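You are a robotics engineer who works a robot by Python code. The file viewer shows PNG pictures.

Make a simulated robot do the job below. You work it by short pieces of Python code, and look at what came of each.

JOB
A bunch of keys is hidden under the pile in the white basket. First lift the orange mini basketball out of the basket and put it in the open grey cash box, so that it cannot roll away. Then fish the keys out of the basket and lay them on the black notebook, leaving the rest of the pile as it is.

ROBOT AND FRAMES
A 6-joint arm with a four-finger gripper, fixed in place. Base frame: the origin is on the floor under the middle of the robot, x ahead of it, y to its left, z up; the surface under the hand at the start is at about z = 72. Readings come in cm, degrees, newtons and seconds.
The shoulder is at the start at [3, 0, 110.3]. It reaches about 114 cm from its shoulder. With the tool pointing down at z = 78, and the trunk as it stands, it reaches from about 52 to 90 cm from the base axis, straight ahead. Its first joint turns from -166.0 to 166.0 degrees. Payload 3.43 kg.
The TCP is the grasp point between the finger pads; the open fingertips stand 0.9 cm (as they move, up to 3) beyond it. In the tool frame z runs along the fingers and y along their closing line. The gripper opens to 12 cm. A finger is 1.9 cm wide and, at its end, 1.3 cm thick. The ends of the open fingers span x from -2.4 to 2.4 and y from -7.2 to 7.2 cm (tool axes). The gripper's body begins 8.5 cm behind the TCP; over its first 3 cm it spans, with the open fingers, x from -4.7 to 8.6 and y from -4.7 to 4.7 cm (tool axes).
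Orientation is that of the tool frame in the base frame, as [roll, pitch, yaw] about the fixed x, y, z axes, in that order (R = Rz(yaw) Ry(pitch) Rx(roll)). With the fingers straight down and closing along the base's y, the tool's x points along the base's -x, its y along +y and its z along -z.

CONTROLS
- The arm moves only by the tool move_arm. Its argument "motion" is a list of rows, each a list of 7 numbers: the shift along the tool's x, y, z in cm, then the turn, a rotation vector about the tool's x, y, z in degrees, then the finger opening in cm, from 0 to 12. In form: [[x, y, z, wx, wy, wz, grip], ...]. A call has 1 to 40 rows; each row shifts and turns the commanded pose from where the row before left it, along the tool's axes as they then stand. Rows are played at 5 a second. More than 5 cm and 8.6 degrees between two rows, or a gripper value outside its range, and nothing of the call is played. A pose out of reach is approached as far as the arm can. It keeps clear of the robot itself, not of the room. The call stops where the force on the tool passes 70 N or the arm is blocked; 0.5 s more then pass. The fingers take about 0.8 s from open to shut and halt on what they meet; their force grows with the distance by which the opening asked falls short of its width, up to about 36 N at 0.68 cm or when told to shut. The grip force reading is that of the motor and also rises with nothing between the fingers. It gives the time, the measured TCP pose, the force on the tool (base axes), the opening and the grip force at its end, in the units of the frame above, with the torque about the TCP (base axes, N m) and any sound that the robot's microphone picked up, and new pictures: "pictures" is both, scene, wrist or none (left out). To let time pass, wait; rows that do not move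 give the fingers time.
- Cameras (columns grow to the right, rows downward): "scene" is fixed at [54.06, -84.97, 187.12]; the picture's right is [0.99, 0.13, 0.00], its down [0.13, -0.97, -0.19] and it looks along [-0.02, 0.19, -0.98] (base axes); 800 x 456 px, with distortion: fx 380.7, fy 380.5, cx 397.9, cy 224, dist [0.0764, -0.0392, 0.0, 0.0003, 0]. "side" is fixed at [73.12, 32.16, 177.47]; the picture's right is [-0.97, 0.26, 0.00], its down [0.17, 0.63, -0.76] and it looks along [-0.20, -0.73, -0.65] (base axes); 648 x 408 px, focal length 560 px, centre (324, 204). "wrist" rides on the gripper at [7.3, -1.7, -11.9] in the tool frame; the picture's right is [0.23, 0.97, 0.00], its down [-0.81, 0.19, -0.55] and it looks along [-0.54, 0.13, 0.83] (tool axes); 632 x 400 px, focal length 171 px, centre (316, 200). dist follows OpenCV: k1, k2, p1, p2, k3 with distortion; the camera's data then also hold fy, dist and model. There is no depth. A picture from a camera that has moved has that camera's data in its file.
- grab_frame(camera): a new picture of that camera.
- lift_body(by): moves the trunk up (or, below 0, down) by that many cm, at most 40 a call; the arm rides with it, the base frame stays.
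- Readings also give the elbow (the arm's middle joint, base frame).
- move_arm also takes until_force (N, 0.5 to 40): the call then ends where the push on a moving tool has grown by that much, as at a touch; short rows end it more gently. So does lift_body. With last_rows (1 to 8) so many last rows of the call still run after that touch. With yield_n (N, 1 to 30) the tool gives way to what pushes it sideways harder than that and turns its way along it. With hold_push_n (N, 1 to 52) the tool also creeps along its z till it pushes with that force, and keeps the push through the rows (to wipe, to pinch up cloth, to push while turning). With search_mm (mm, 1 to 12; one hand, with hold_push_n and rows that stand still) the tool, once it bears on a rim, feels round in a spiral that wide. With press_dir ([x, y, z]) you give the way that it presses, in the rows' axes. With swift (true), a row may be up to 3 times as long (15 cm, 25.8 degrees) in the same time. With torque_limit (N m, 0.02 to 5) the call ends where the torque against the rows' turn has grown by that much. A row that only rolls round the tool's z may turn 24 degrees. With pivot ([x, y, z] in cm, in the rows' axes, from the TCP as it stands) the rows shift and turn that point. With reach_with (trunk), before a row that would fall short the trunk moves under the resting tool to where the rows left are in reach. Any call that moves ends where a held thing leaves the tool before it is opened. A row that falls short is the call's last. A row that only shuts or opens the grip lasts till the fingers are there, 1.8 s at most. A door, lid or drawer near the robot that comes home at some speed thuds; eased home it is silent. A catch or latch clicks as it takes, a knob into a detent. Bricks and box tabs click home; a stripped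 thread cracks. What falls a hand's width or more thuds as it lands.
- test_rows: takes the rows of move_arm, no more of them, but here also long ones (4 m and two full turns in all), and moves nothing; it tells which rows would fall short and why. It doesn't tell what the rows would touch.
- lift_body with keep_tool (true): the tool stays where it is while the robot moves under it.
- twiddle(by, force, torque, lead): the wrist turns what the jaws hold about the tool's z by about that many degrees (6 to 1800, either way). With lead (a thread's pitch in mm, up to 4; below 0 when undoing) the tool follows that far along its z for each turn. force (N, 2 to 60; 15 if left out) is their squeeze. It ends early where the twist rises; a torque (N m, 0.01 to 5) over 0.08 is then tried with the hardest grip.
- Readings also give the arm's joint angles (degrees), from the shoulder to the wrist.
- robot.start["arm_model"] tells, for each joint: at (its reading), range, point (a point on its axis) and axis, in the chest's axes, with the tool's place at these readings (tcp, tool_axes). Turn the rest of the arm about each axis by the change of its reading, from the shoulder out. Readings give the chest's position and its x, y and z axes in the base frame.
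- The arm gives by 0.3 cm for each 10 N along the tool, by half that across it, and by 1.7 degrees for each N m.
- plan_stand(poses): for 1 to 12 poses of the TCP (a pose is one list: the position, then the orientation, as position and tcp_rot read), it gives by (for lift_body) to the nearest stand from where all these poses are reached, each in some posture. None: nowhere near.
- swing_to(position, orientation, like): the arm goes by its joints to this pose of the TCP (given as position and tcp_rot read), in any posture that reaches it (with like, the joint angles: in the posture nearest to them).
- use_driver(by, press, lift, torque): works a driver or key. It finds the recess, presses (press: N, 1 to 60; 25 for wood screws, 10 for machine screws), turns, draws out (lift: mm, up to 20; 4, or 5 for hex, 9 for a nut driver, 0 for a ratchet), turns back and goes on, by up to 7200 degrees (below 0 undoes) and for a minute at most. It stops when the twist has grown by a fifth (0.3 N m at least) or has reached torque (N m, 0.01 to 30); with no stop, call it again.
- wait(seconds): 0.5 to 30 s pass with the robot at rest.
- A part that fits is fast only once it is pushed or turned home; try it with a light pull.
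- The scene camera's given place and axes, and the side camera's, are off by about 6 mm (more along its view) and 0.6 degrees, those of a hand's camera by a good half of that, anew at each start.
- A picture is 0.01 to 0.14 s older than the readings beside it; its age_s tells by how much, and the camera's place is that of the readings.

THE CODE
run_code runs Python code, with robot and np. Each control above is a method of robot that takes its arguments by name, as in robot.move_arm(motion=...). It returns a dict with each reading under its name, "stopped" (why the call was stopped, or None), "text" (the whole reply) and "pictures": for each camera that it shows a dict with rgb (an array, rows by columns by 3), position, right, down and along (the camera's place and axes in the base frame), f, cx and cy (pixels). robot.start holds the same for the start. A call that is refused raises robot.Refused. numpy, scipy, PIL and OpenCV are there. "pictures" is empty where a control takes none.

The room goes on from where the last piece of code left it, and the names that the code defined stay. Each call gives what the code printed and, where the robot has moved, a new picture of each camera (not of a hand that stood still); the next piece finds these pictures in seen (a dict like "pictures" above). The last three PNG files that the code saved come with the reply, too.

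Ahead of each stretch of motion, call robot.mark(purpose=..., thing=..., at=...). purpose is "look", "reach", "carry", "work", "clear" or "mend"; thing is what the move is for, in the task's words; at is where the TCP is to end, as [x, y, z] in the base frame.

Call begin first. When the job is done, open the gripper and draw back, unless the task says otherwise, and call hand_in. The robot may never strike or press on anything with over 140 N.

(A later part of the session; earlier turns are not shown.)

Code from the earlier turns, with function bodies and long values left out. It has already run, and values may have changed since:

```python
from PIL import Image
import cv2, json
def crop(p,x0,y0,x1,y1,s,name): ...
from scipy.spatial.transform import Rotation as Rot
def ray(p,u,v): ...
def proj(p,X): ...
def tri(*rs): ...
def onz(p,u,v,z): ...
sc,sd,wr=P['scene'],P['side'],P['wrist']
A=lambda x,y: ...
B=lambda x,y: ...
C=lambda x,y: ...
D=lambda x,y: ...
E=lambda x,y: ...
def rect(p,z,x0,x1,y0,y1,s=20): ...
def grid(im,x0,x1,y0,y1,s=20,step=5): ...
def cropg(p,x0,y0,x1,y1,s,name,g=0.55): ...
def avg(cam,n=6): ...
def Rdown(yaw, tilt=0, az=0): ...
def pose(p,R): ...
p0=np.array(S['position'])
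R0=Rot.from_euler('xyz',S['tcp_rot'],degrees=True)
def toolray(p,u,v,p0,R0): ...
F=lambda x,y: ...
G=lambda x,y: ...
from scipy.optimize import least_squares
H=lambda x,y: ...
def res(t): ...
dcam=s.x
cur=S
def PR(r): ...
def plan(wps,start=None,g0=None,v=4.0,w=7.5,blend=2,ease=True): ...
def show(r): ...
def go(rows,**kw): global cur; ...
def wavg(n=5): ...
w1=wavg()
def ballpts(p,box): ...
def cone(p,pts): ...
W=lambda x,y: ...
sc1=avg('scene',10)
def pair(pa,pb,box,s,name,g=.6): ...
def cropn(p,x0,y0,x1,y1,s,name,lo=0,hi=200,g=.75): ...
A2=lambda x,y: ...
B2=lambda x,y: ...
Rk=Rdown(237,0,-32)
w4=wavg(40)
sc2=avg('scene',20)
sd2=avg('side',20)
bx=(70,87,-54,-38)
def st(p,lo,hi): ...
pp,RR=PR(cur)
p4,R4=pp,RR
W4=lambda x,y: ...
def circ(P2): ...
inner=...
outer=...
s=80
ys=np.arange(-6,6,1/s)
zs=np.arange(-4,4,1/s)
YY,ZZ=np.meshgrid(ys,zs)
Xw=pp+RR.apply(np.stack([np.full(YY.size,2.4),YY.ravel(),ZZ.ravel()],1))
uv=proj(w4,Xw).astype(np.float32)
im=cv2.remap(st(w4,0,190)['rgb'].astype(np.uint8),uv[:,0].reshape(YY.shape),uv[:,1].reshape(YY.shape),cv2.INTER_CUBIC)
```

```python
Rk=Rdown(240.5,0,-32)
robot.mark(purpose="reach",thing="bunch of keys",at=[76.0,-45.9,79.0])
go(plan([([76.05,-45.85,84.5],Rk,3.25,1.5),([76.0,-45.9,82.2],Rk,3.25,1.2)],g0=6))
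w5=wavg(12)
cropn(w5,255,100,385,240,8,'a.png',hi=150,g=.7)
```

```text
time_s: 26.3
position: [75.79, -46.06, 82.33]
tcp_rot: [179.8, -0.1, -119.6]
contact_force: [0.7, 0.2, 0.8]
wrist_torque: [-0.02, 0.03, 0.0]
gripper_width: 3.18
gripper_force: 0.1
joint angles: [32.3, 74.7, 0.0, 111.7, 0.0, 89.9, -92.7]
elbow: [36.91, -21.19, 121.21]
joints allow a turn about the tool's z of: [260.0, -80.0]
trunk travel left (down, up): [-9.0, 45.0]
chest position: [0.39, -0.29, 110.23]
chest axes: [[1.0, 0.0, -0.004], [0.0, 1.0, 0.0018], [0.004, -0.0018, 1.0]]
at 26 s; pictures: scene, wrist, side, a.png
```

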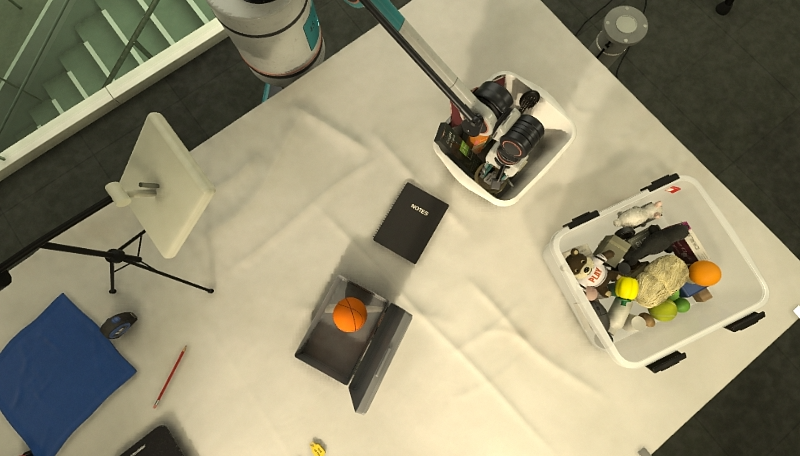

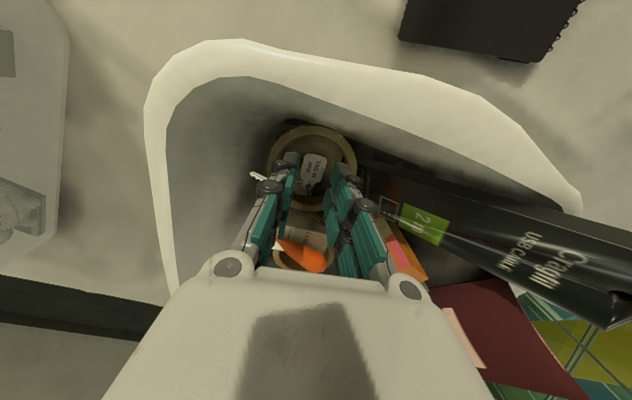

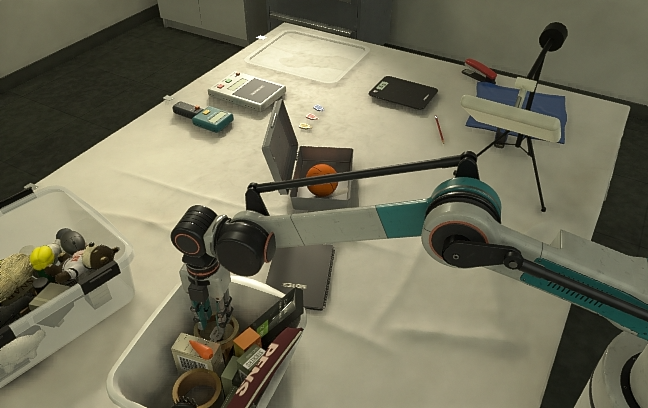

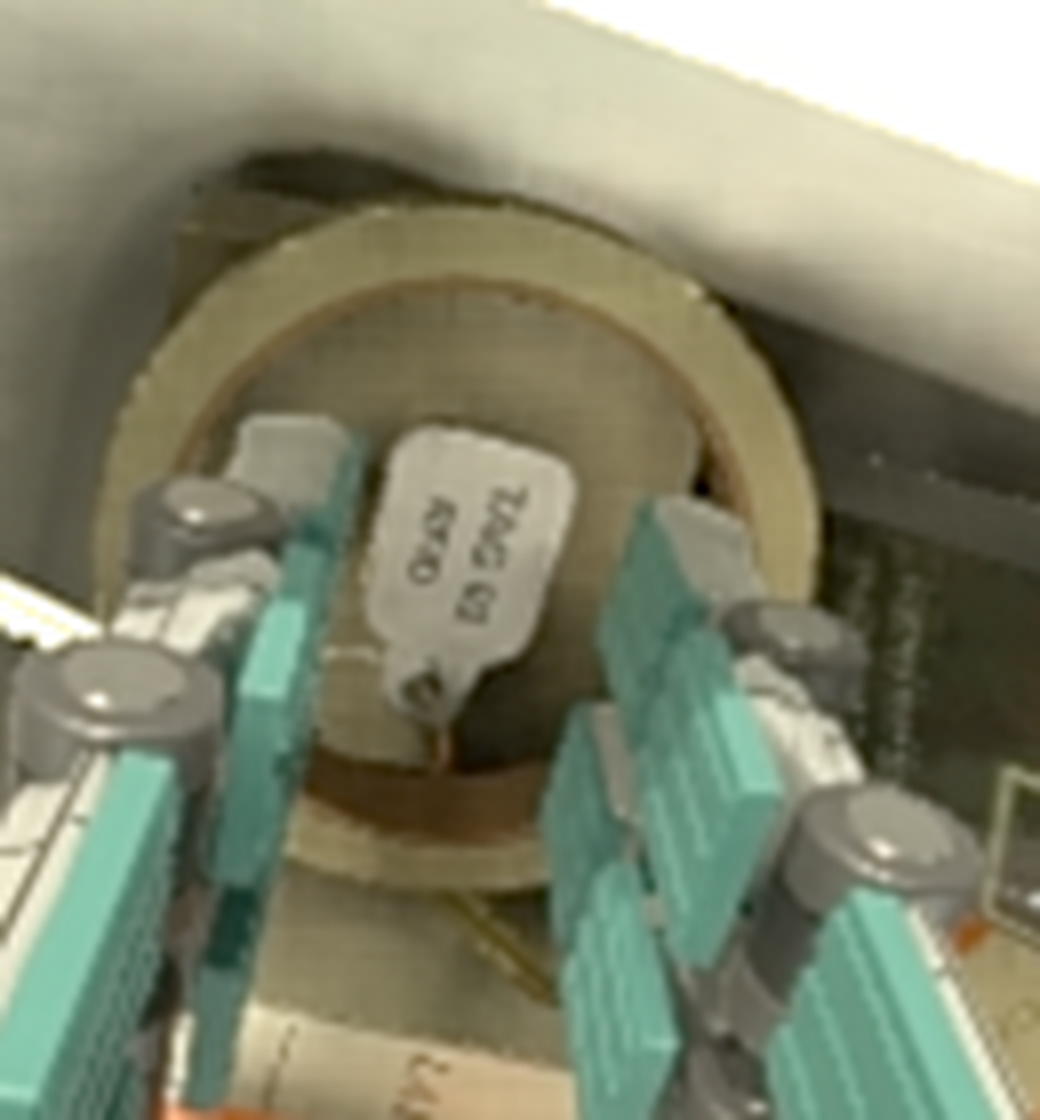

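```python
pp,RR=PR(cur);p5,R5=pp,RR
W5=lambda x,y:(255+x/8-.5,100+y/8-.5)
inner5=[(185,440),(240,360),(330,298),(450,275),(560,295),(660,355),(730,440),(752,510),(320,805),(440,842),(520,840)]
outer5=[(95,540),(115,430),(190,310),(300,230),(450,200),(580,222),(700,290),(790,410),(822,540),(300,860),(450,893),(530,888)]
for z in(77.8,78.1,78.4):
    print(z,circ([onz(w5,*W5(*q),z) for q in inner5]),circ([onz(w5,*W5(*q),z) for q in outer5]))
print('hole',tri(ray(w5,*W5(423,688)),ray(w4,*W4(487,712)),ray(sd,*B2(450,600))))
for q in[(388,480),(365,590),(574,505),(533,620),(490,433),(423,688),(340,652),(441,760)]:
    X=onz(w5,*W5(*q),76.35);print(q,X,RR.inv().apply(X-pp).round(2))
for q in[(362,435),(648,502)]:
    o,d=toolray(w5,*W5(*q),pp,RR);print((o+d*(2.4-o[0])/d[0]).round(2))
print('keytip',tri(ray(w5,249.5,173),ray(w1,*W(291,542))),onz(w5,249.5,173,76),onz(w5,265,179,76))
cropn(w5,235,155,295,205,16,'a.png',hi=255,g=.9)
```

```text
77.8 (array([ 76.14, -45.8 ,   4.05]), np.float64(0.07)) (array([ 76.15, -45.72,   4.93]), np.float64(0.09))
78.1 (array([ 76.09, -45.93,   3.98]), np.float64(0.07)) (array([ 76.1 , -45.85,   4.84]), np.float64(0.09))
78.4 (array([ 76.04, -46.07,   3.91]), np.float64(0.07)) (array([ 76.05, -45.99,   4.75]), np.float64(0.09))
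hole (array([ 77.29, -43.9 ,  76.49]), [0.0, 0.11, 0.11])
(388, 480) [ 76.78 -47.09  76.35] [ 0.4  -1.39  5.98]
(365, 590) [ 77.64 -45.61  76.35] [-1.32 -1.41  5.97]
(574, 505) [ 74.4  -46.01  76.35] [0.63 1.21 5.99]
(533, 620) [ 75.42 -44.46  76.35] [-1.22  1.09  5.98]
(490, 433) [ 75.24 -47.33  76.35] [ 1.37 -0.17  5.98]
(423, 688) [ 77.32 -43.83  76.35] [-2.71 -0.25  5.97]
(340, 652) [ 78.33 -44.76  76.35] [-2.4  -1.59  5.97]
(441, 760) [ 77.45 -42.53  76.35] [-3.9   0.28  5.97]
[ 2.4  -1.79  1.8 ]
[2.4  1.34 1.76]
keytip (array([ 82.98, -47.51,  77.02]), [0.06, 0.06]) [ 83.45 -47.18  76.  ] [ 82.04 -45.94  76.  ]
at 26 s; pictures: a.png
```

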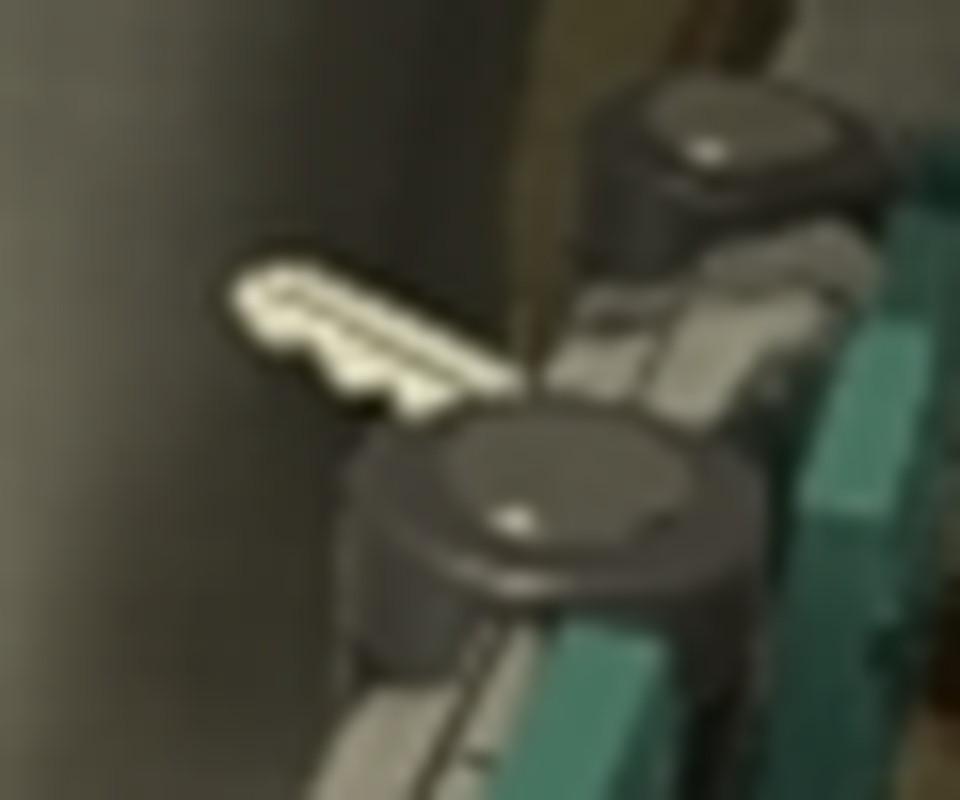

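```python
g=robot.grab_frame(camera='wrist');print(g['text'])
print(RR.inv().apply(g['pictures']['wrist']['position']-pp),R4.inv().apply(w4['position']-p4)-dcam,R0.inv().apply(wr['position']-p0))
```

```text
taken
[  7.18159424  -1.90943608 -12.07422288] [  7.38019333  -1.70887713 -11.96124514] [  7.31758813  -1.74209312 -11.83030496]
at 26 s; pictures: none, as the robot has not moved
```

```python
ct={'position':np.array([7.31,-1.72,-11.87])+dcam,'f':wr['f'],'cx':wr['cx'],'cy':wr['cy']}
for k in('right','down','along'):
    ct[k]=(R0.inv().apply(wr[k])+R4.inv().apply(w4[k])+R5.inv().apply(w5[k]))/3
    print(R0.inv().apply(wr[k]),R4.inv().apply(w4[k]),R5.inv().apply(w5[k]))
def campose(w):
    Mc=np.stack([w[k] for k in('right','down','along')],1);Mt=np.stack([ct[k] for k in('right','down','along')],1)
    R=Rot.from_matrix(Mc@np.linalg.inv(Mt));return w['position']-R.apply(ct['position']),R
q,Rq=campose(w5);print(q,Rq.as_euler('xyz',degrees=True))
q,Rq=campose(w4);print(q,Rq.as_euler('xyz',degrees=True))
for q in[(362,435),(648,502)]:
    o,d=ray(ct,*W5(*q));print((o+d*(2.4-o[0])/d[0]).round(2),onz(ct,*W5(*q),3))
for z in(3.9,4.2):
    print(z,circ([onz(ct,*W5(*q),z) for q in inner5]),circ([onz(ct,*W5(*q),z) for q in outer5]))
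for q in[(388,480),(365,590),(574,505),(533,620),(490,433),(423,688),(340,652),(441,760)]:
    print(q,onz(ct,*W5(*q),5.95))
```

```text
[ 2.30502217e-01  9.73001016e-01 -1.99494862e-04] [ 2.29834892e-01  9.73235417e-01 -4.96086833e-04] [2.30954138e-01 9.73010851e-01 5.99531906e-04]
[-0.81140441  0.19218217 -0.55218243] [-0.81003299  0.19111136 -0.5542851 ] [-0.80955046  0.19256354 -0.55454498]
[-0.53723162  0.12728044  0.83368704] [-0.53939309  0.1278449   0.83231866] [-0.53964836  0.12755945  0.83220974]
[ 76.02588494 -46.03061751  82.54146322] [ 1.79820577e+02 -3.36770465e-02 -1.19569967e+02]
[ 76.29393556 -45.63316702  88.19709736] [-1.79837899e+02 -6.23608246e-02 -1.23033338e+02]
[ 2.4  -1.6   2.42] [ 2.2  -1.61  3.  ]
[2.4  1.62 2.38] [2.18 1.75 3.  ]
3.9 (array([ 0.13, -0.07,  3.85]), np.float64(0.07)) (array([ 0.06, -0.04,  4.68]), np.float64(0.09))
4.2 (array([-0.01, -0.04,  3.92]), np.float64(0.07)) (array([-0.08, -0.01,  4.77]), np.float64(0.09))
(388, 480) [ 0.63 -1.2   5.95]
(365, 590) [-1.05 -1.21  5.95]
(574, 505) [0.87 1.37 5.95]
(533, 620) [-0.96  1.25  5.95]
(490, 433) [1.59 0.   5.95]
(423, 688) [-2.43 -0.08  5.95]
(340, 652) [-2.12 -1.39  5.95]
(441, 760) [-3.61  0.45  5.95]
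at 26 s; pictures: none, as the robot has not moved
```

```python
robot.mark(purpose="reach",thing="bunch of keys",at=[76.0,-46.0,79.0])
go([[0,0,.3,0,0,0,3.25]]*15,until_force=2.5)
w6=wavg(8);print(campose(w6)[0])
cropn(w6,240,110,390,250,7,'a.png',hi=130,g=.65)
```

```text
time_s: 28.7
position: [75.86, -46.09, 80.24]
tcp_rot: [179.9, 0.0, -119.6]
contact_force: [0.2, 0.2, 2.0]
wrist_torque: [-0.04, -0.04, 0.04]
gripper_width: 3.18
gripper_force: 0.3
joint angles: [32.3, 76.5, 0.0, 113.1, 0.0, 89.9, -92.7]
elbow: [37.18, -21.59, 119.78]
joints allow a turn about the tool's z of: [260.0, -80.0]
trunk travel left (down, up): [-9.0, 45.0]
chest position: [0.38, -0.29, 110.23]
chest axes: [[1.0, 0.0, -0.004], [0.0, 1.0, 0.0017], [0.004, -0.0017, 1.0]]
stopped in row 9: the force on the tool changed by as much as was asked; the commanded pose now lies on the row's line, as far along as the tool got
[ 76.03406028 -46.02527678  80.1878715 ]
at 29 s; pictures: scene, wrist, side, a.png
```

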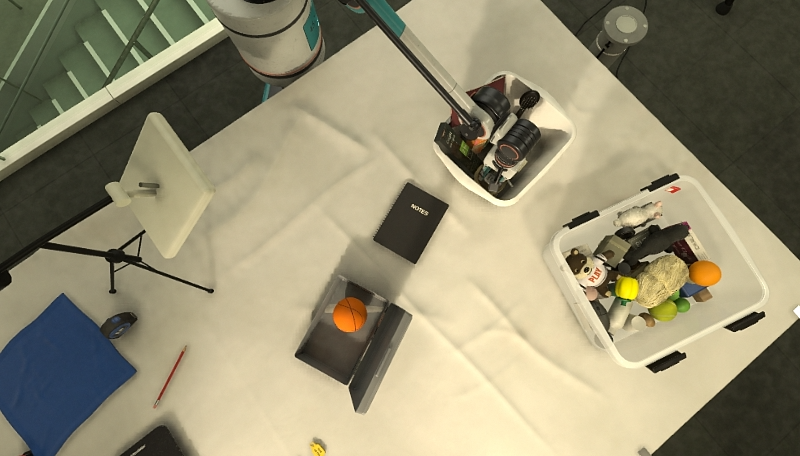

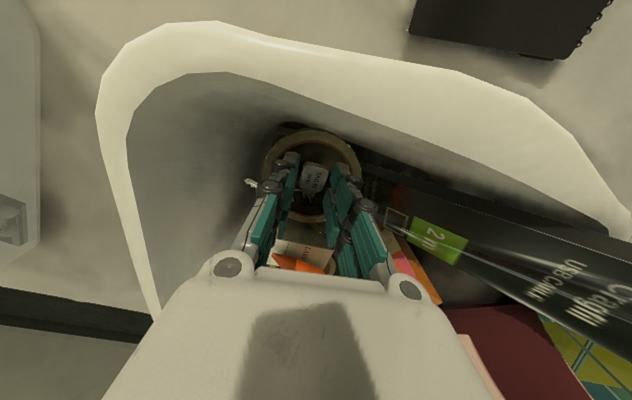

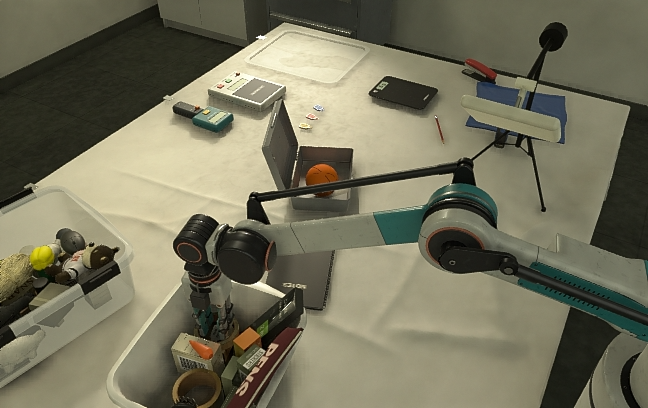

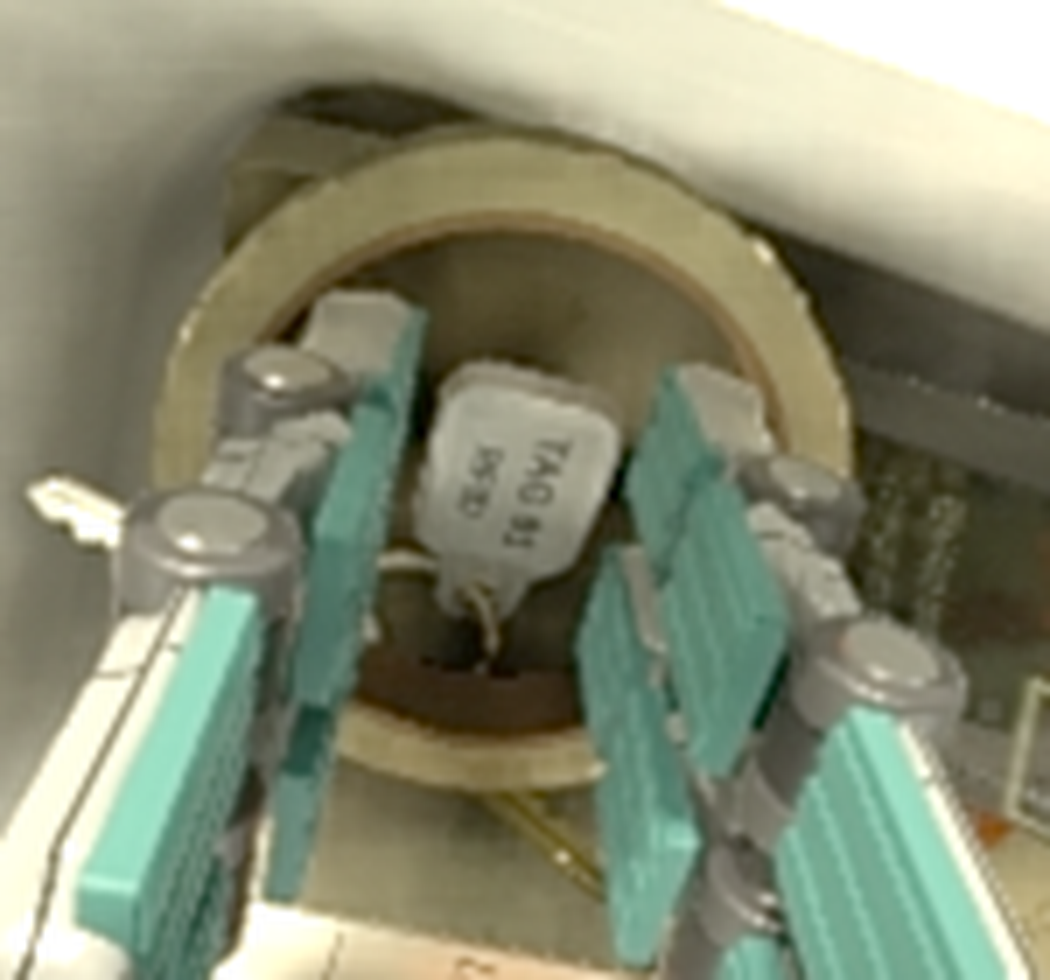

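```python
W6=lambda x,y:(240+x/7-.5,110+y/7-.5)
inner6=[(258,340),(310,278),(400,226),(500,208),(600,226),(690,275),(750,345),(782,420),(355,700),(420,728),(500,738),(570,730)]
outer6=[(152,450),(170,350),(230,250),(330,172),(420,142),(510,135),(620,158),(730,220),(810,310),(853,430),(340,752),(420,782),(500,792),(590,780)]
for z in(1.6,1.9,2.2):
    print(z,circ([onz(ct,*W6(*q),z) for q in inner6]),circ([onz(ct,*W6(*q),z) for q in outer6]))
print('hole',tri(ray(w6,*W6(473,597)),ray(sd,*B2(450,600))),tri(ray(w6,*W6(473,597)),ray(w4,*W4(487,712))))
print('T',tri(ray(w6,*W6(570,445)),ray(w5,*W5(522,497)),ray(w4,*W4(582,480))))
for q in[(440,425),(419,510),(618,440),(585,535),(540,392),(545,370),(473,597),(385,560),(485,668)]:
    print(q,onz(ct,*W6(*q),3.7))
for q,xx in[((425,312),2.4),((673,368),2.4),((612,548),-.5),((578,650),-2.4)]:
    o,d=ray(ct,*W6(*q));print((o+d*(xx-o[0])/d[0]).round(2),onz(ct,*W6(*q),3))
sd3=avg('side',10);pair(sd2,sd3,(180,285,250,360),10,'b.png')
```

```text
1.6 (array([ 0.35, -0.11,  3.72]), np.float64(0.08)) (array([ 0.23, -0.08,  4.59]), np.float64(0.12))
1.9 (array([ 0.19, -0.08,  3.8 ]), np.float64(0.08)) (array([ 0.07, -0.05,  4.69]), np.float64(0.12))
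2.2 (array([ 0.04, -0.05,  3.88]), np.float64(0.08)) (array([-0.08, -0.02,  4.79]), np.float64(0.12))
hole (array([ 77.32, -43.97,  76.39]), [0.09, 0.09]) (array([ 77.3 , -43.72,  75.99]), [0.03, 0.03])
T (array([ 74.94, -46.74,  77.78]), [0.08, 0.12, 0.06])
(440, 425) [ 0.38 -1.08  3.7 ]
(419, 510) [-1.02 -1.12  3.7 ]
(618, 440) [0.74 1.45 3.7 ]
(585, 535) [-0.86  1.38  3.7 ]
(540, 392) [1.19 0.19 3.7 ]
(545, 370) [1.52 0.18 3.7 ]
(473, 597) [-2.33 -0.04  3.7 ]
(385, 560) [-1.99 -1.48  3.7 ]
(485, 668) [-3.61  0.42  3.7 ]
[ 2.4  -1.56  2.4 ] [ 2.19 -1.57  3.  ]
[2.4  1.64 2.43] [2.2  1.75 3.  ]
[-0.5   1.65  2.79] [-0.61  1.69  3.  ]
[-2.4   1.64  2.91] [-2.46  1.66  3.  ]
at 29 s; pictures: b.png
```

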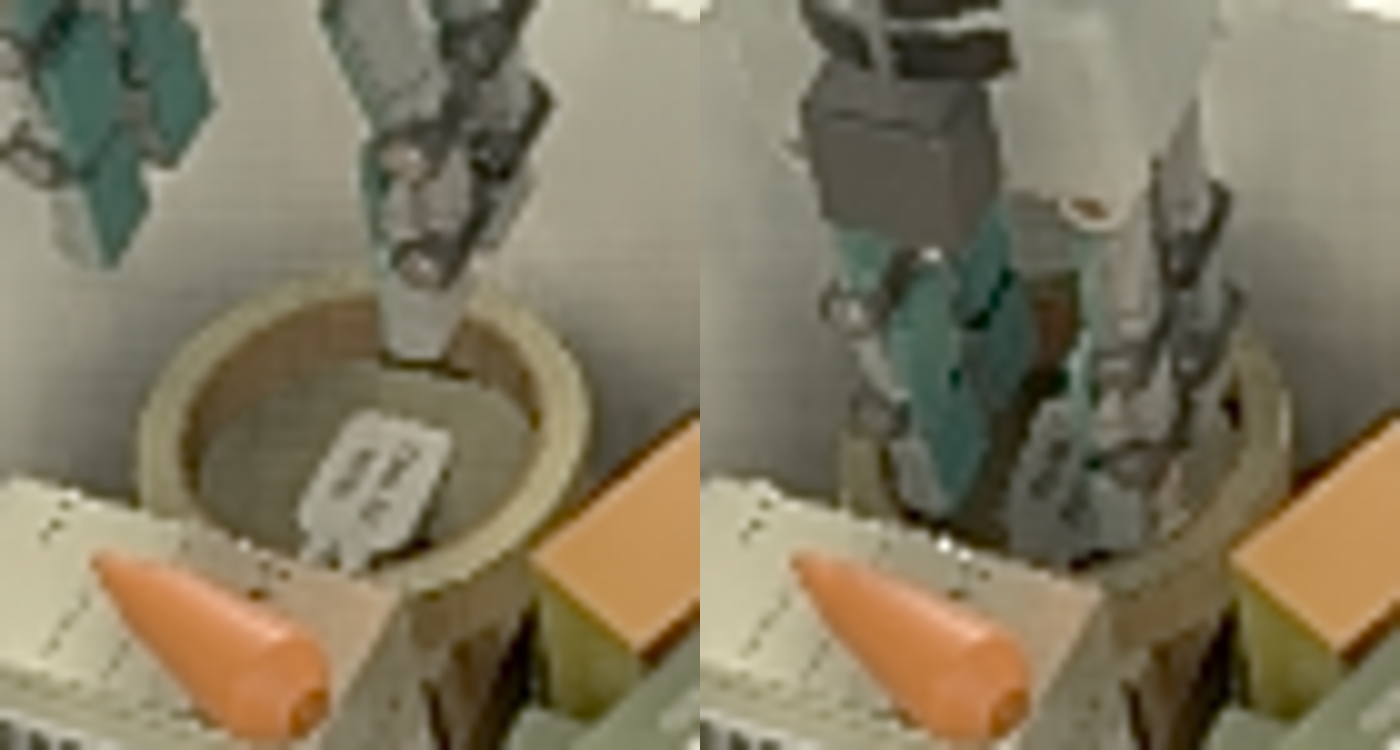

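```python
robot.mark(purpose="reach",thing="bunch of keys",at=[75.9,-46.1,78.9])
go([[.06,.04,0,0,0,0,2.9],[.06,.04,0,0,0,0,2.9],[0,0,.1,0,0,0,2.9]]+[[0,0,.2,0,0,0,2.9]]*10,until_force=2.5)
w7=wavg(10);print(campose(w7)[0])
cropn(w7,240,110,390,250,7,'a.png',hi=130,g=.65)
sd4=avg('side',10);pair(sd3,sd4,(180,285,250,360),10,'b.png')
```

```text
time_s: 30.1
position: [75.87, -46.1, 80.09]
tcp_rot: [179.7, 0.0, -119.6]
contact_force: [0.2, 1.6, 0.8]
wrist_torque: [-0.03, 0.01, -0.05]
gripper_width: 2.87
gripper_force: 0.0
joint angles: [32.4, 76.7, 0.0, 113.1, 0.0, 90.0, -92.8]
elbow: [37.11, -21.85, 119.87]
joints allow a turn about the tool's z of: [260.0, -80.0]
trunk travel left (down, up): [-9.0, 45.0]
chest position: [0.38, -0.28, 110.23]
chest axes: [[1.0, 0.0, -0.004], [0.0, 1.0, 0.0017], [0.004, -0.0017, 1.0]]
stopped in row 4: the force on the tool changed by as much as was asked; the commanded pose now lies on the row's line, as far along as the tool got
[ 75.80736908 -46.1439695   80.13231977]
at 31 s; pictures: scene, wrist, side, a.png, b.png
```

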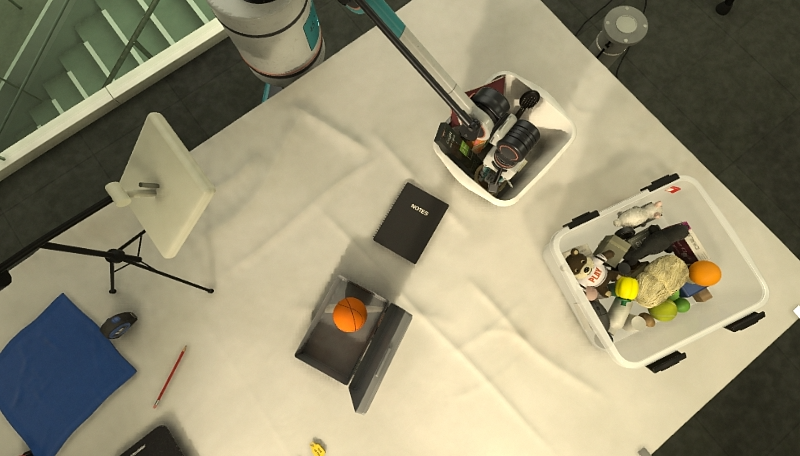

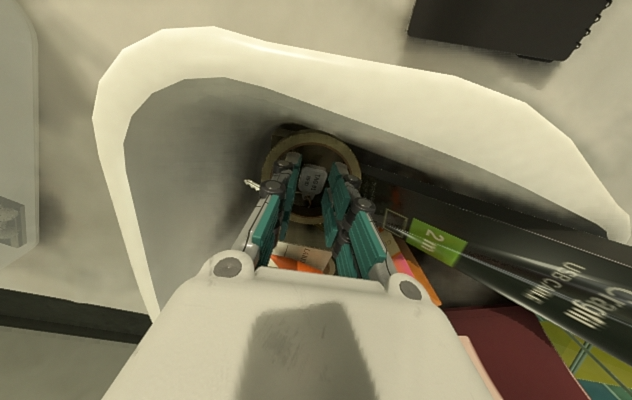

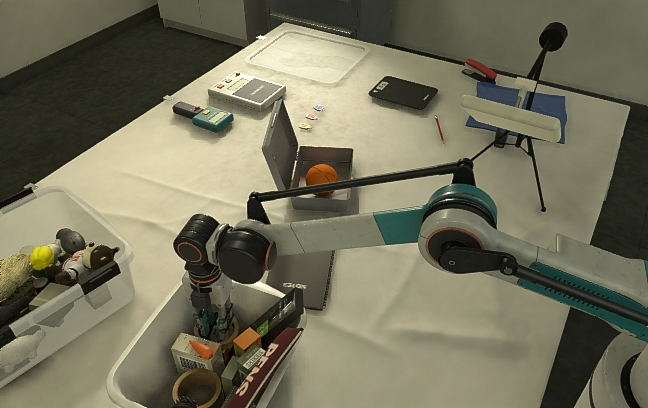

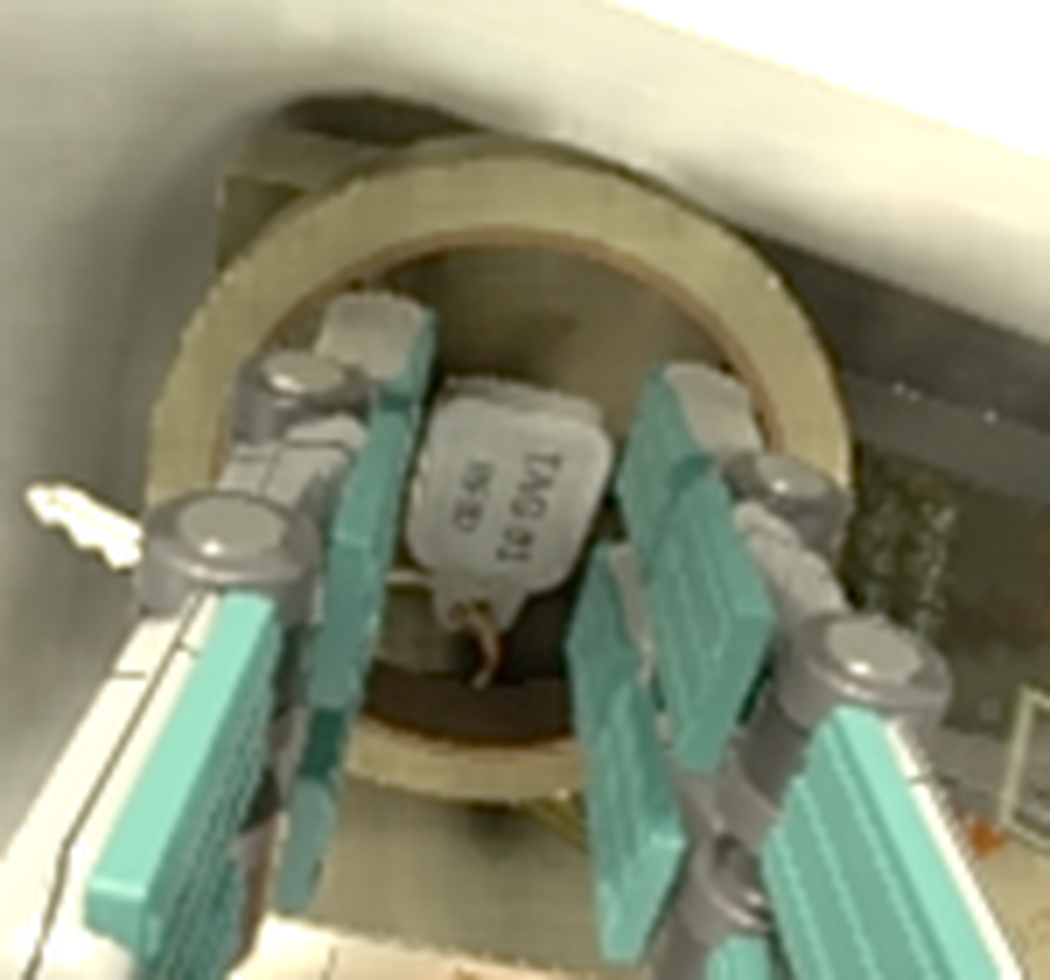

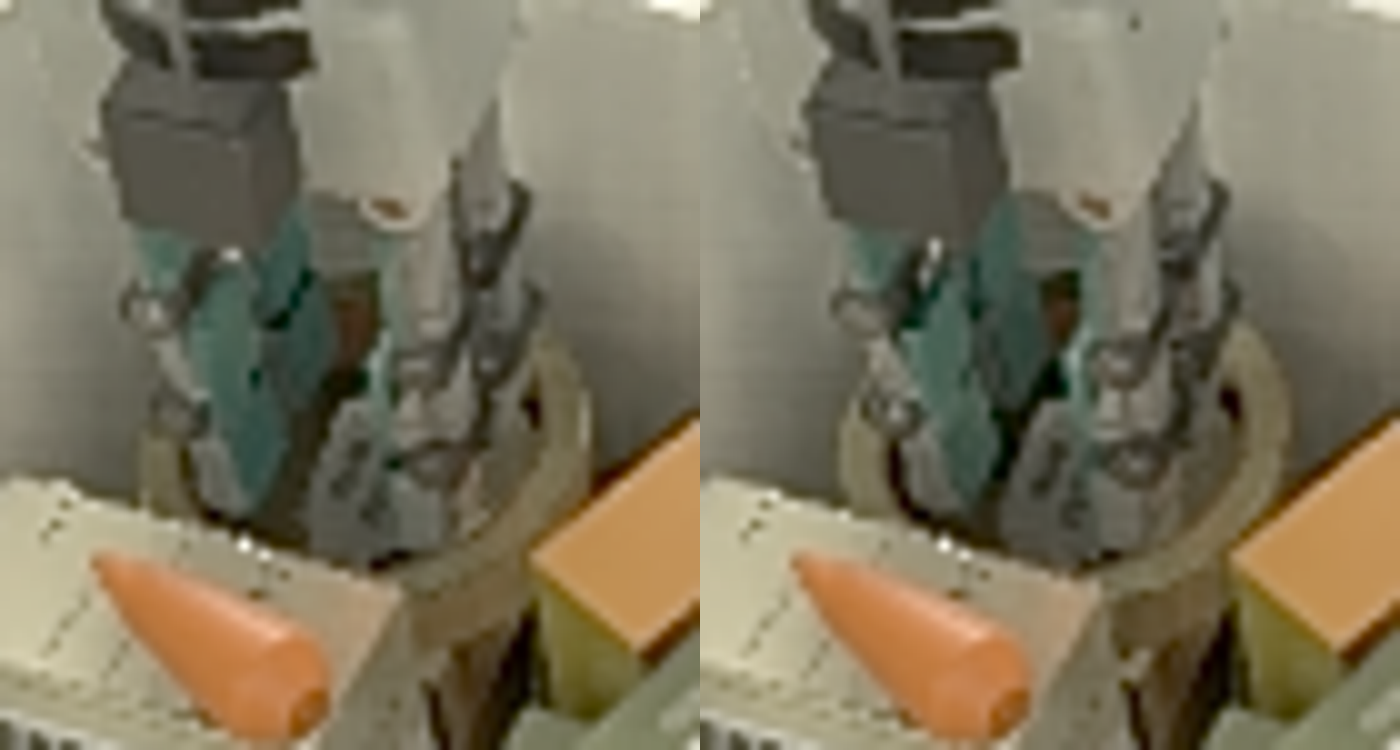

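```python
SS=lambda x,y:(180+x/10-.5,285+y/10-.5)
q4,Q4=campose(w4);q6,Q6=campose(w6);q7,Q7=campose(w7)
print(proj(sd,q4+Q4.apply([-2.4,-3.05,2.85])),SS(110,268))
print(proj(sd,q4+Q4.apply([-2.4,3.05,2.85])),SS(385,358))
print(proj(sd,q6+Q6.apply([-2.4,-1.6,2.95])),SS(252,517))
for z in(1.6,1.9,2.2):
    inner7=[(215,470),(228,400),(280,315),(370,250),(500,225),(610,245),(700,295),(760,370),(783,440),(360,715),(420,740),(500,750),(565,742)]
    print(z,circ([onz(ct,*W6(*q),z) for q in inner7]))
print('hole',tri(ray(w7,*W6(470,613)),ray(sd,*B2(450,600))))
print('RFID',tri(ray(w7,*W6(474,497)),ray(sd,*SS(338,470))),tri(ray(w4,*W4(487,535)),ray(sd,*SS(345,472))))
sd4=avg('side',25);sc4=avg('scene',15);w7=wavg(25)
cropn(sd4,188,300,245,355,18,'a.png',hi=130,g=.65)
cropn(sc4,465,140,535,210,14,'b.png',hi=200,g=.65)
cropn(w7,270,140,360,230,12,'c.png',hi=110,g=.6)
```

```text
[[192.79219941 311.78262197]] (190.5, 311.3)
[[219.7179811  319.20158257]] (218.0, 320.3)
[[206.11048214 336.14657781]] (204.7, 336.2)
1.6 (array([ 0.17, -0.07,  3.75]), np.float64(0.07))
1.9 (array([ 0.01, -0.04,  3.84]), np.float64(0.07))
2.2 (array([-0.15, -0.01,  3.92]), np.float64(0.07))
hole (array([ 77.25, -43.9 ,  76.47]), [0.15, 0.15])
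RFID (array([ 76.69, -45.91,  76.66]), [0.31, 0.31]) (array([ 76.62, -46.08,  76.36]), [0.25, 0.25])
at 31 s; pictures: a.png, b.png, c.png
```

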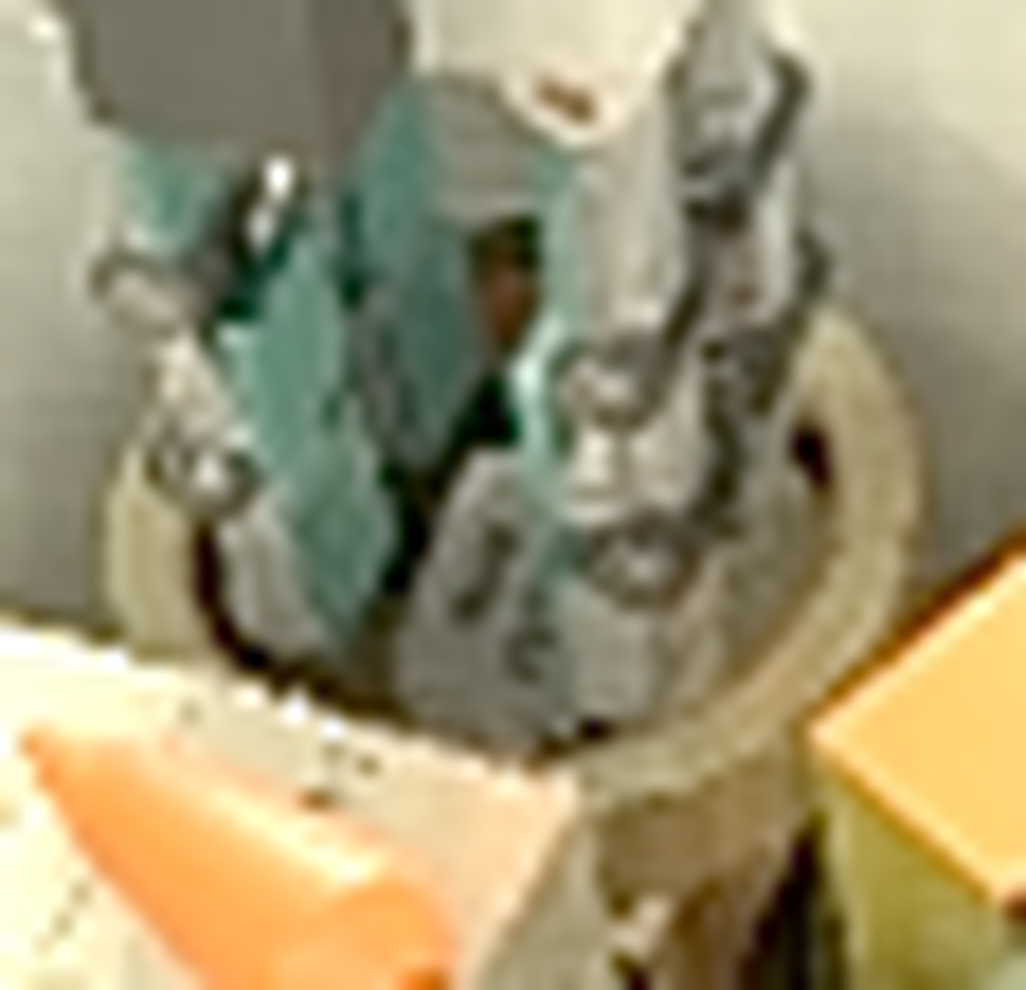

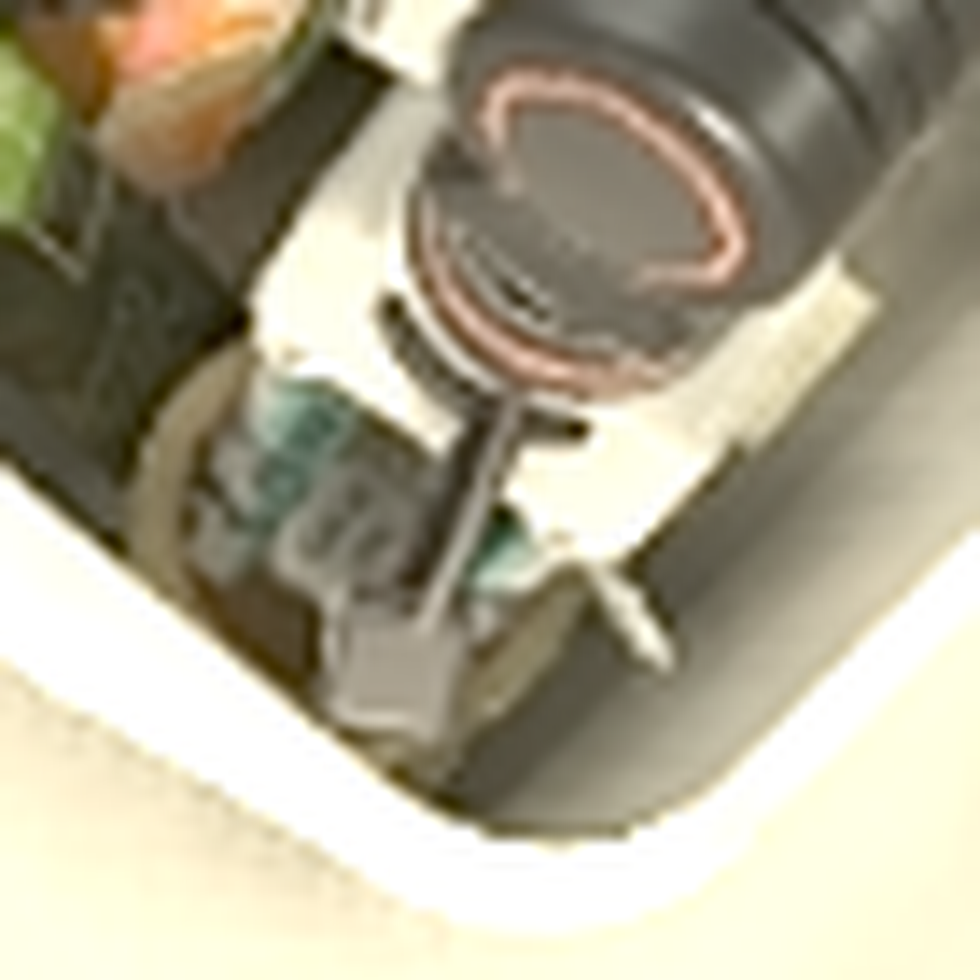

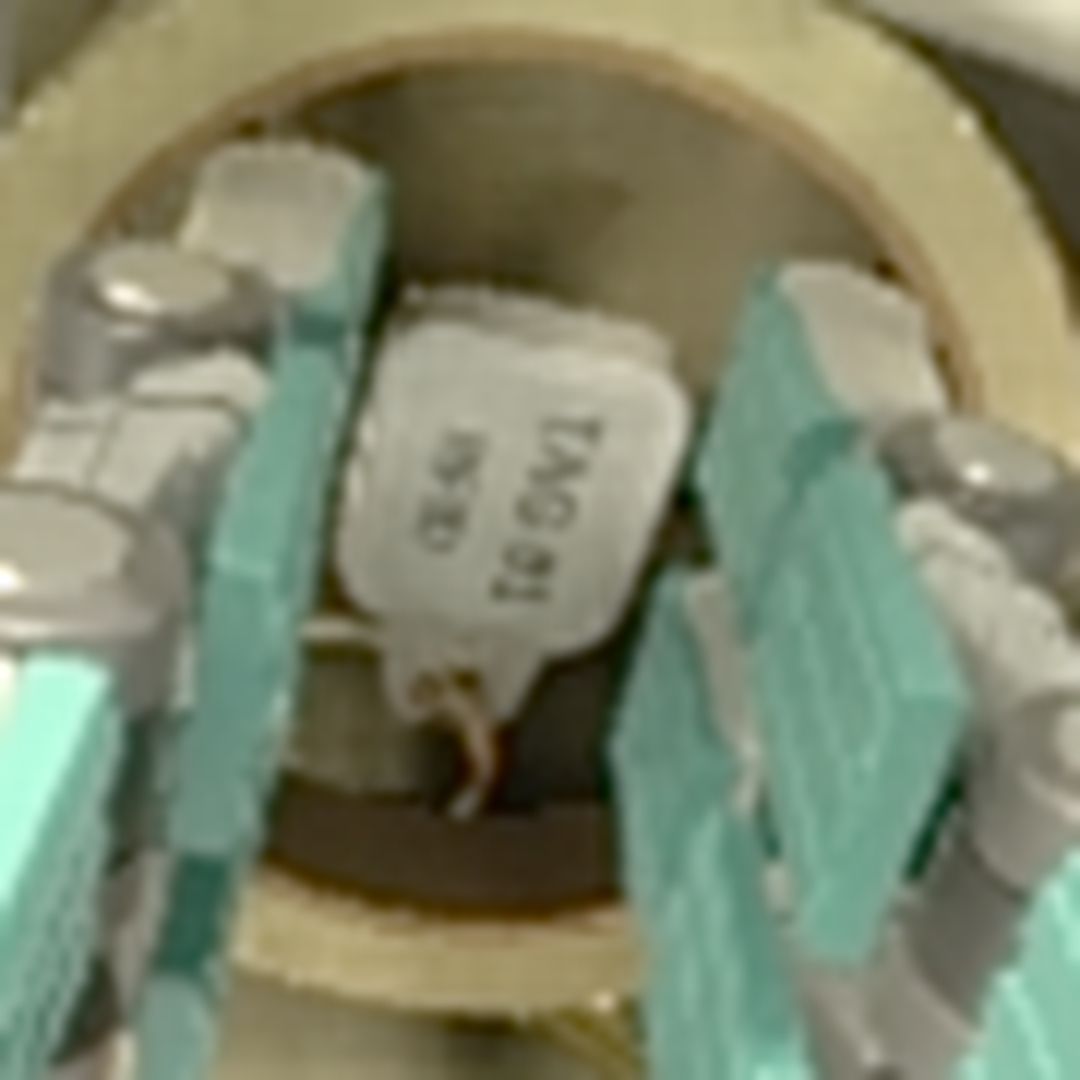

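```python
r=robot.wait(seconds=0.6);print(r['text']);cur=r
print(Q7.inv().apply(r.get('mean force',r['contact_force'])),Q7.inv().apply(r['wrist_torque']))
pair(w6,w7,(250,115,375,235),6,'a.png',g=.5)
```

```text
time_s: 31.3
position: [75.86, -46.2, 79.98]
tcp_rot: [179.9, -0.1, -119.5]
contact_force: [0.6, 0.7, 0.5]
mean force: [0.33, 0.8, 0.52]
wrist_torque: [0.01, 0.05, 0.03]
gripper_width: 2.82
gripper_force: 0.1
joint angles: [32.4, 76.9, 0.0, 112.8, 0.0, 90.0, -92.9]
elbow: [37.42, -21.84, 119.45]
trunk travel left (down, up): [-9.0, 45.0]
chest position: [0.39, -0.29, 110.23]
chest axes: [[1.0, 0.0, -0.004], [0.0, 1.0, 0.0017], [0.004, -0.0017, 1.0]]
[-0.8582015   0.11039663 -0.52019494] [-0.04839528  0.01612804 -0.02996304]
at 31 s; pictures: scene, wrist, side, a.png
```

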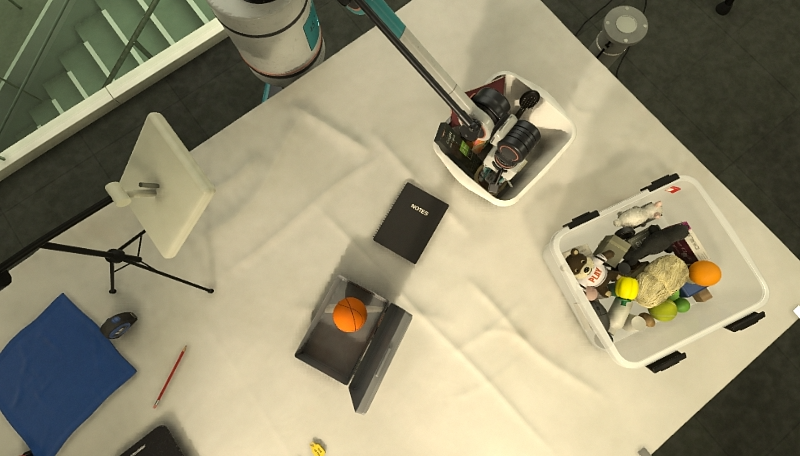

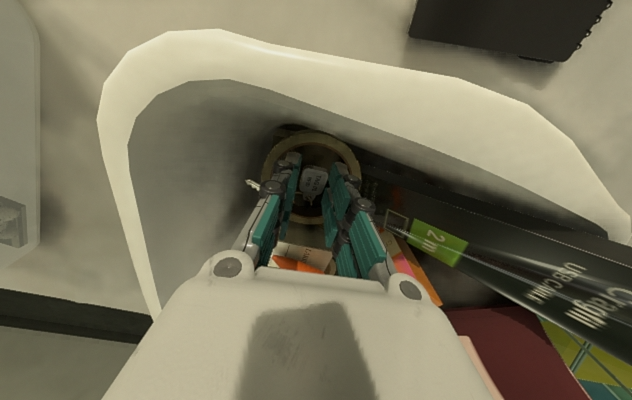

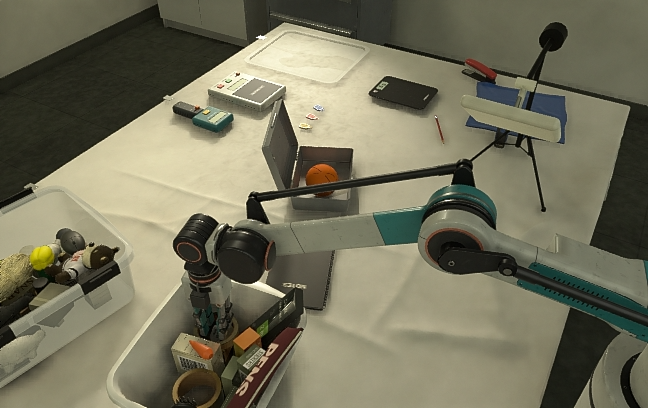

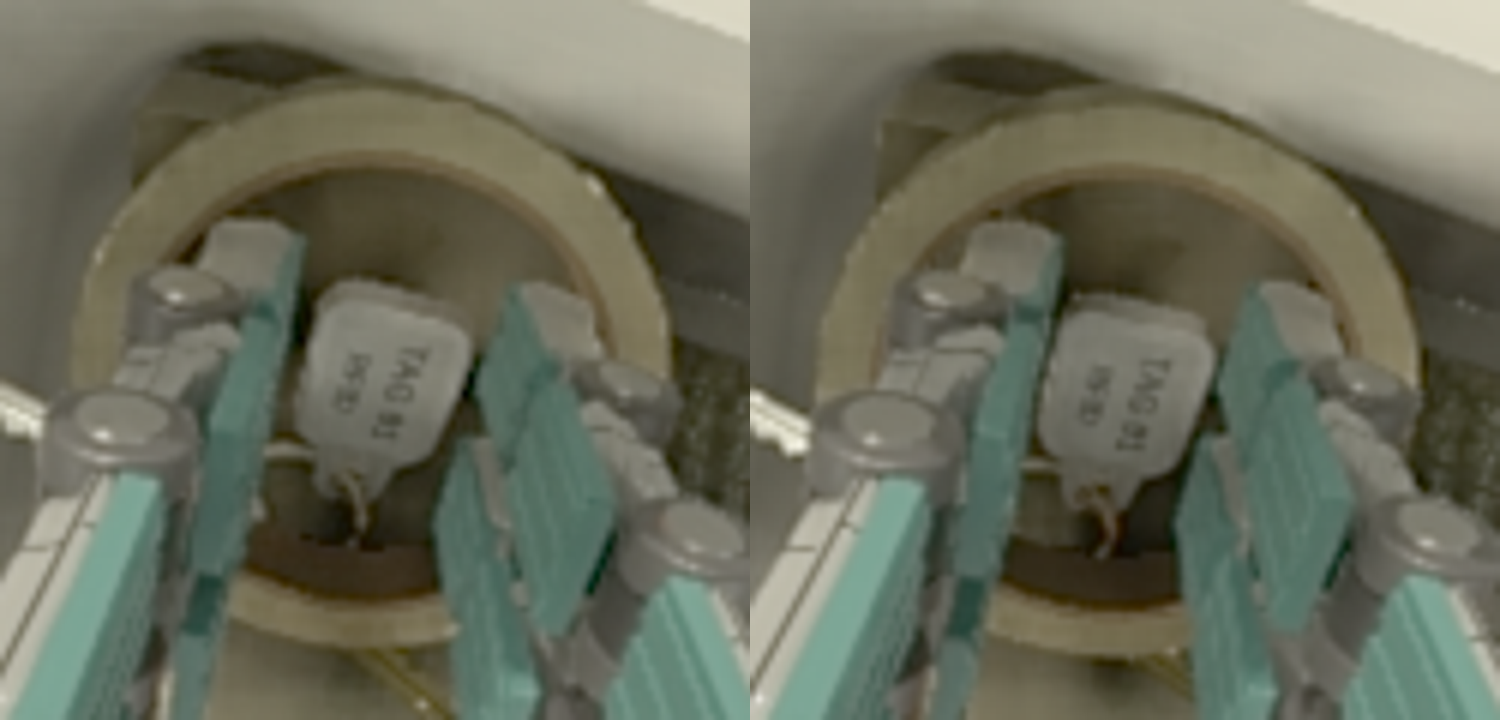

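```python
robot.mark(purpose="reach",thing="bunch of keys",at=[75.9,-46.1,78.7])
go([[-.04,0,.1,0,0,0,2.9],[-.04,0,.15,0,0,0,2.9]]+[[0,0,.2,0,0,0,2.9]]*9,until_force=4)
w8=wavg(10);print(campose(w8)[0])
pair(w7,w8,(250,115,375,235),6,'a.png',g=.5)
sd5=avg('side',10);pair(sd4,sd5,(180,285,250,360),10,'b.png')
```

```text
time_s: 32.4
position: [75.83, -46.16, 79.95]
tcp_rot: [179.9, -0.1, -119.5]
contact_force: [1.0, 0.6, 0.0]
wrist_torque: [0.01, -0.01, 0.02]
gripper_width: 2.88
gripper_force: 0.0
joint angles: [32.4, 76.8, 0.0, 113.0, 0.0, 90.0, -92.8]
elbow: [37.14, -21.63, 119.77]
joints allow a turn about the tool's z of: [260.0, -80.0]
trunk travel left (down, up): [-9.0, 45.0]
chest position: [0.39, -0.29, 110.22]
chest axes: [[1.0, 0.0, -0.0041], [0.0, 1.0, 0.0017], [0.0041, -0.0017, 1.0]]
stopped in row 3: the force on the tool changed by as much as was asked; the commanded pose now lies on the row's line, as far along as the tool got
[ 75.90017196 -46.06368271  80.04010602]
at 32 s; pictures: scene, wrist, side, a.png, b.png
```

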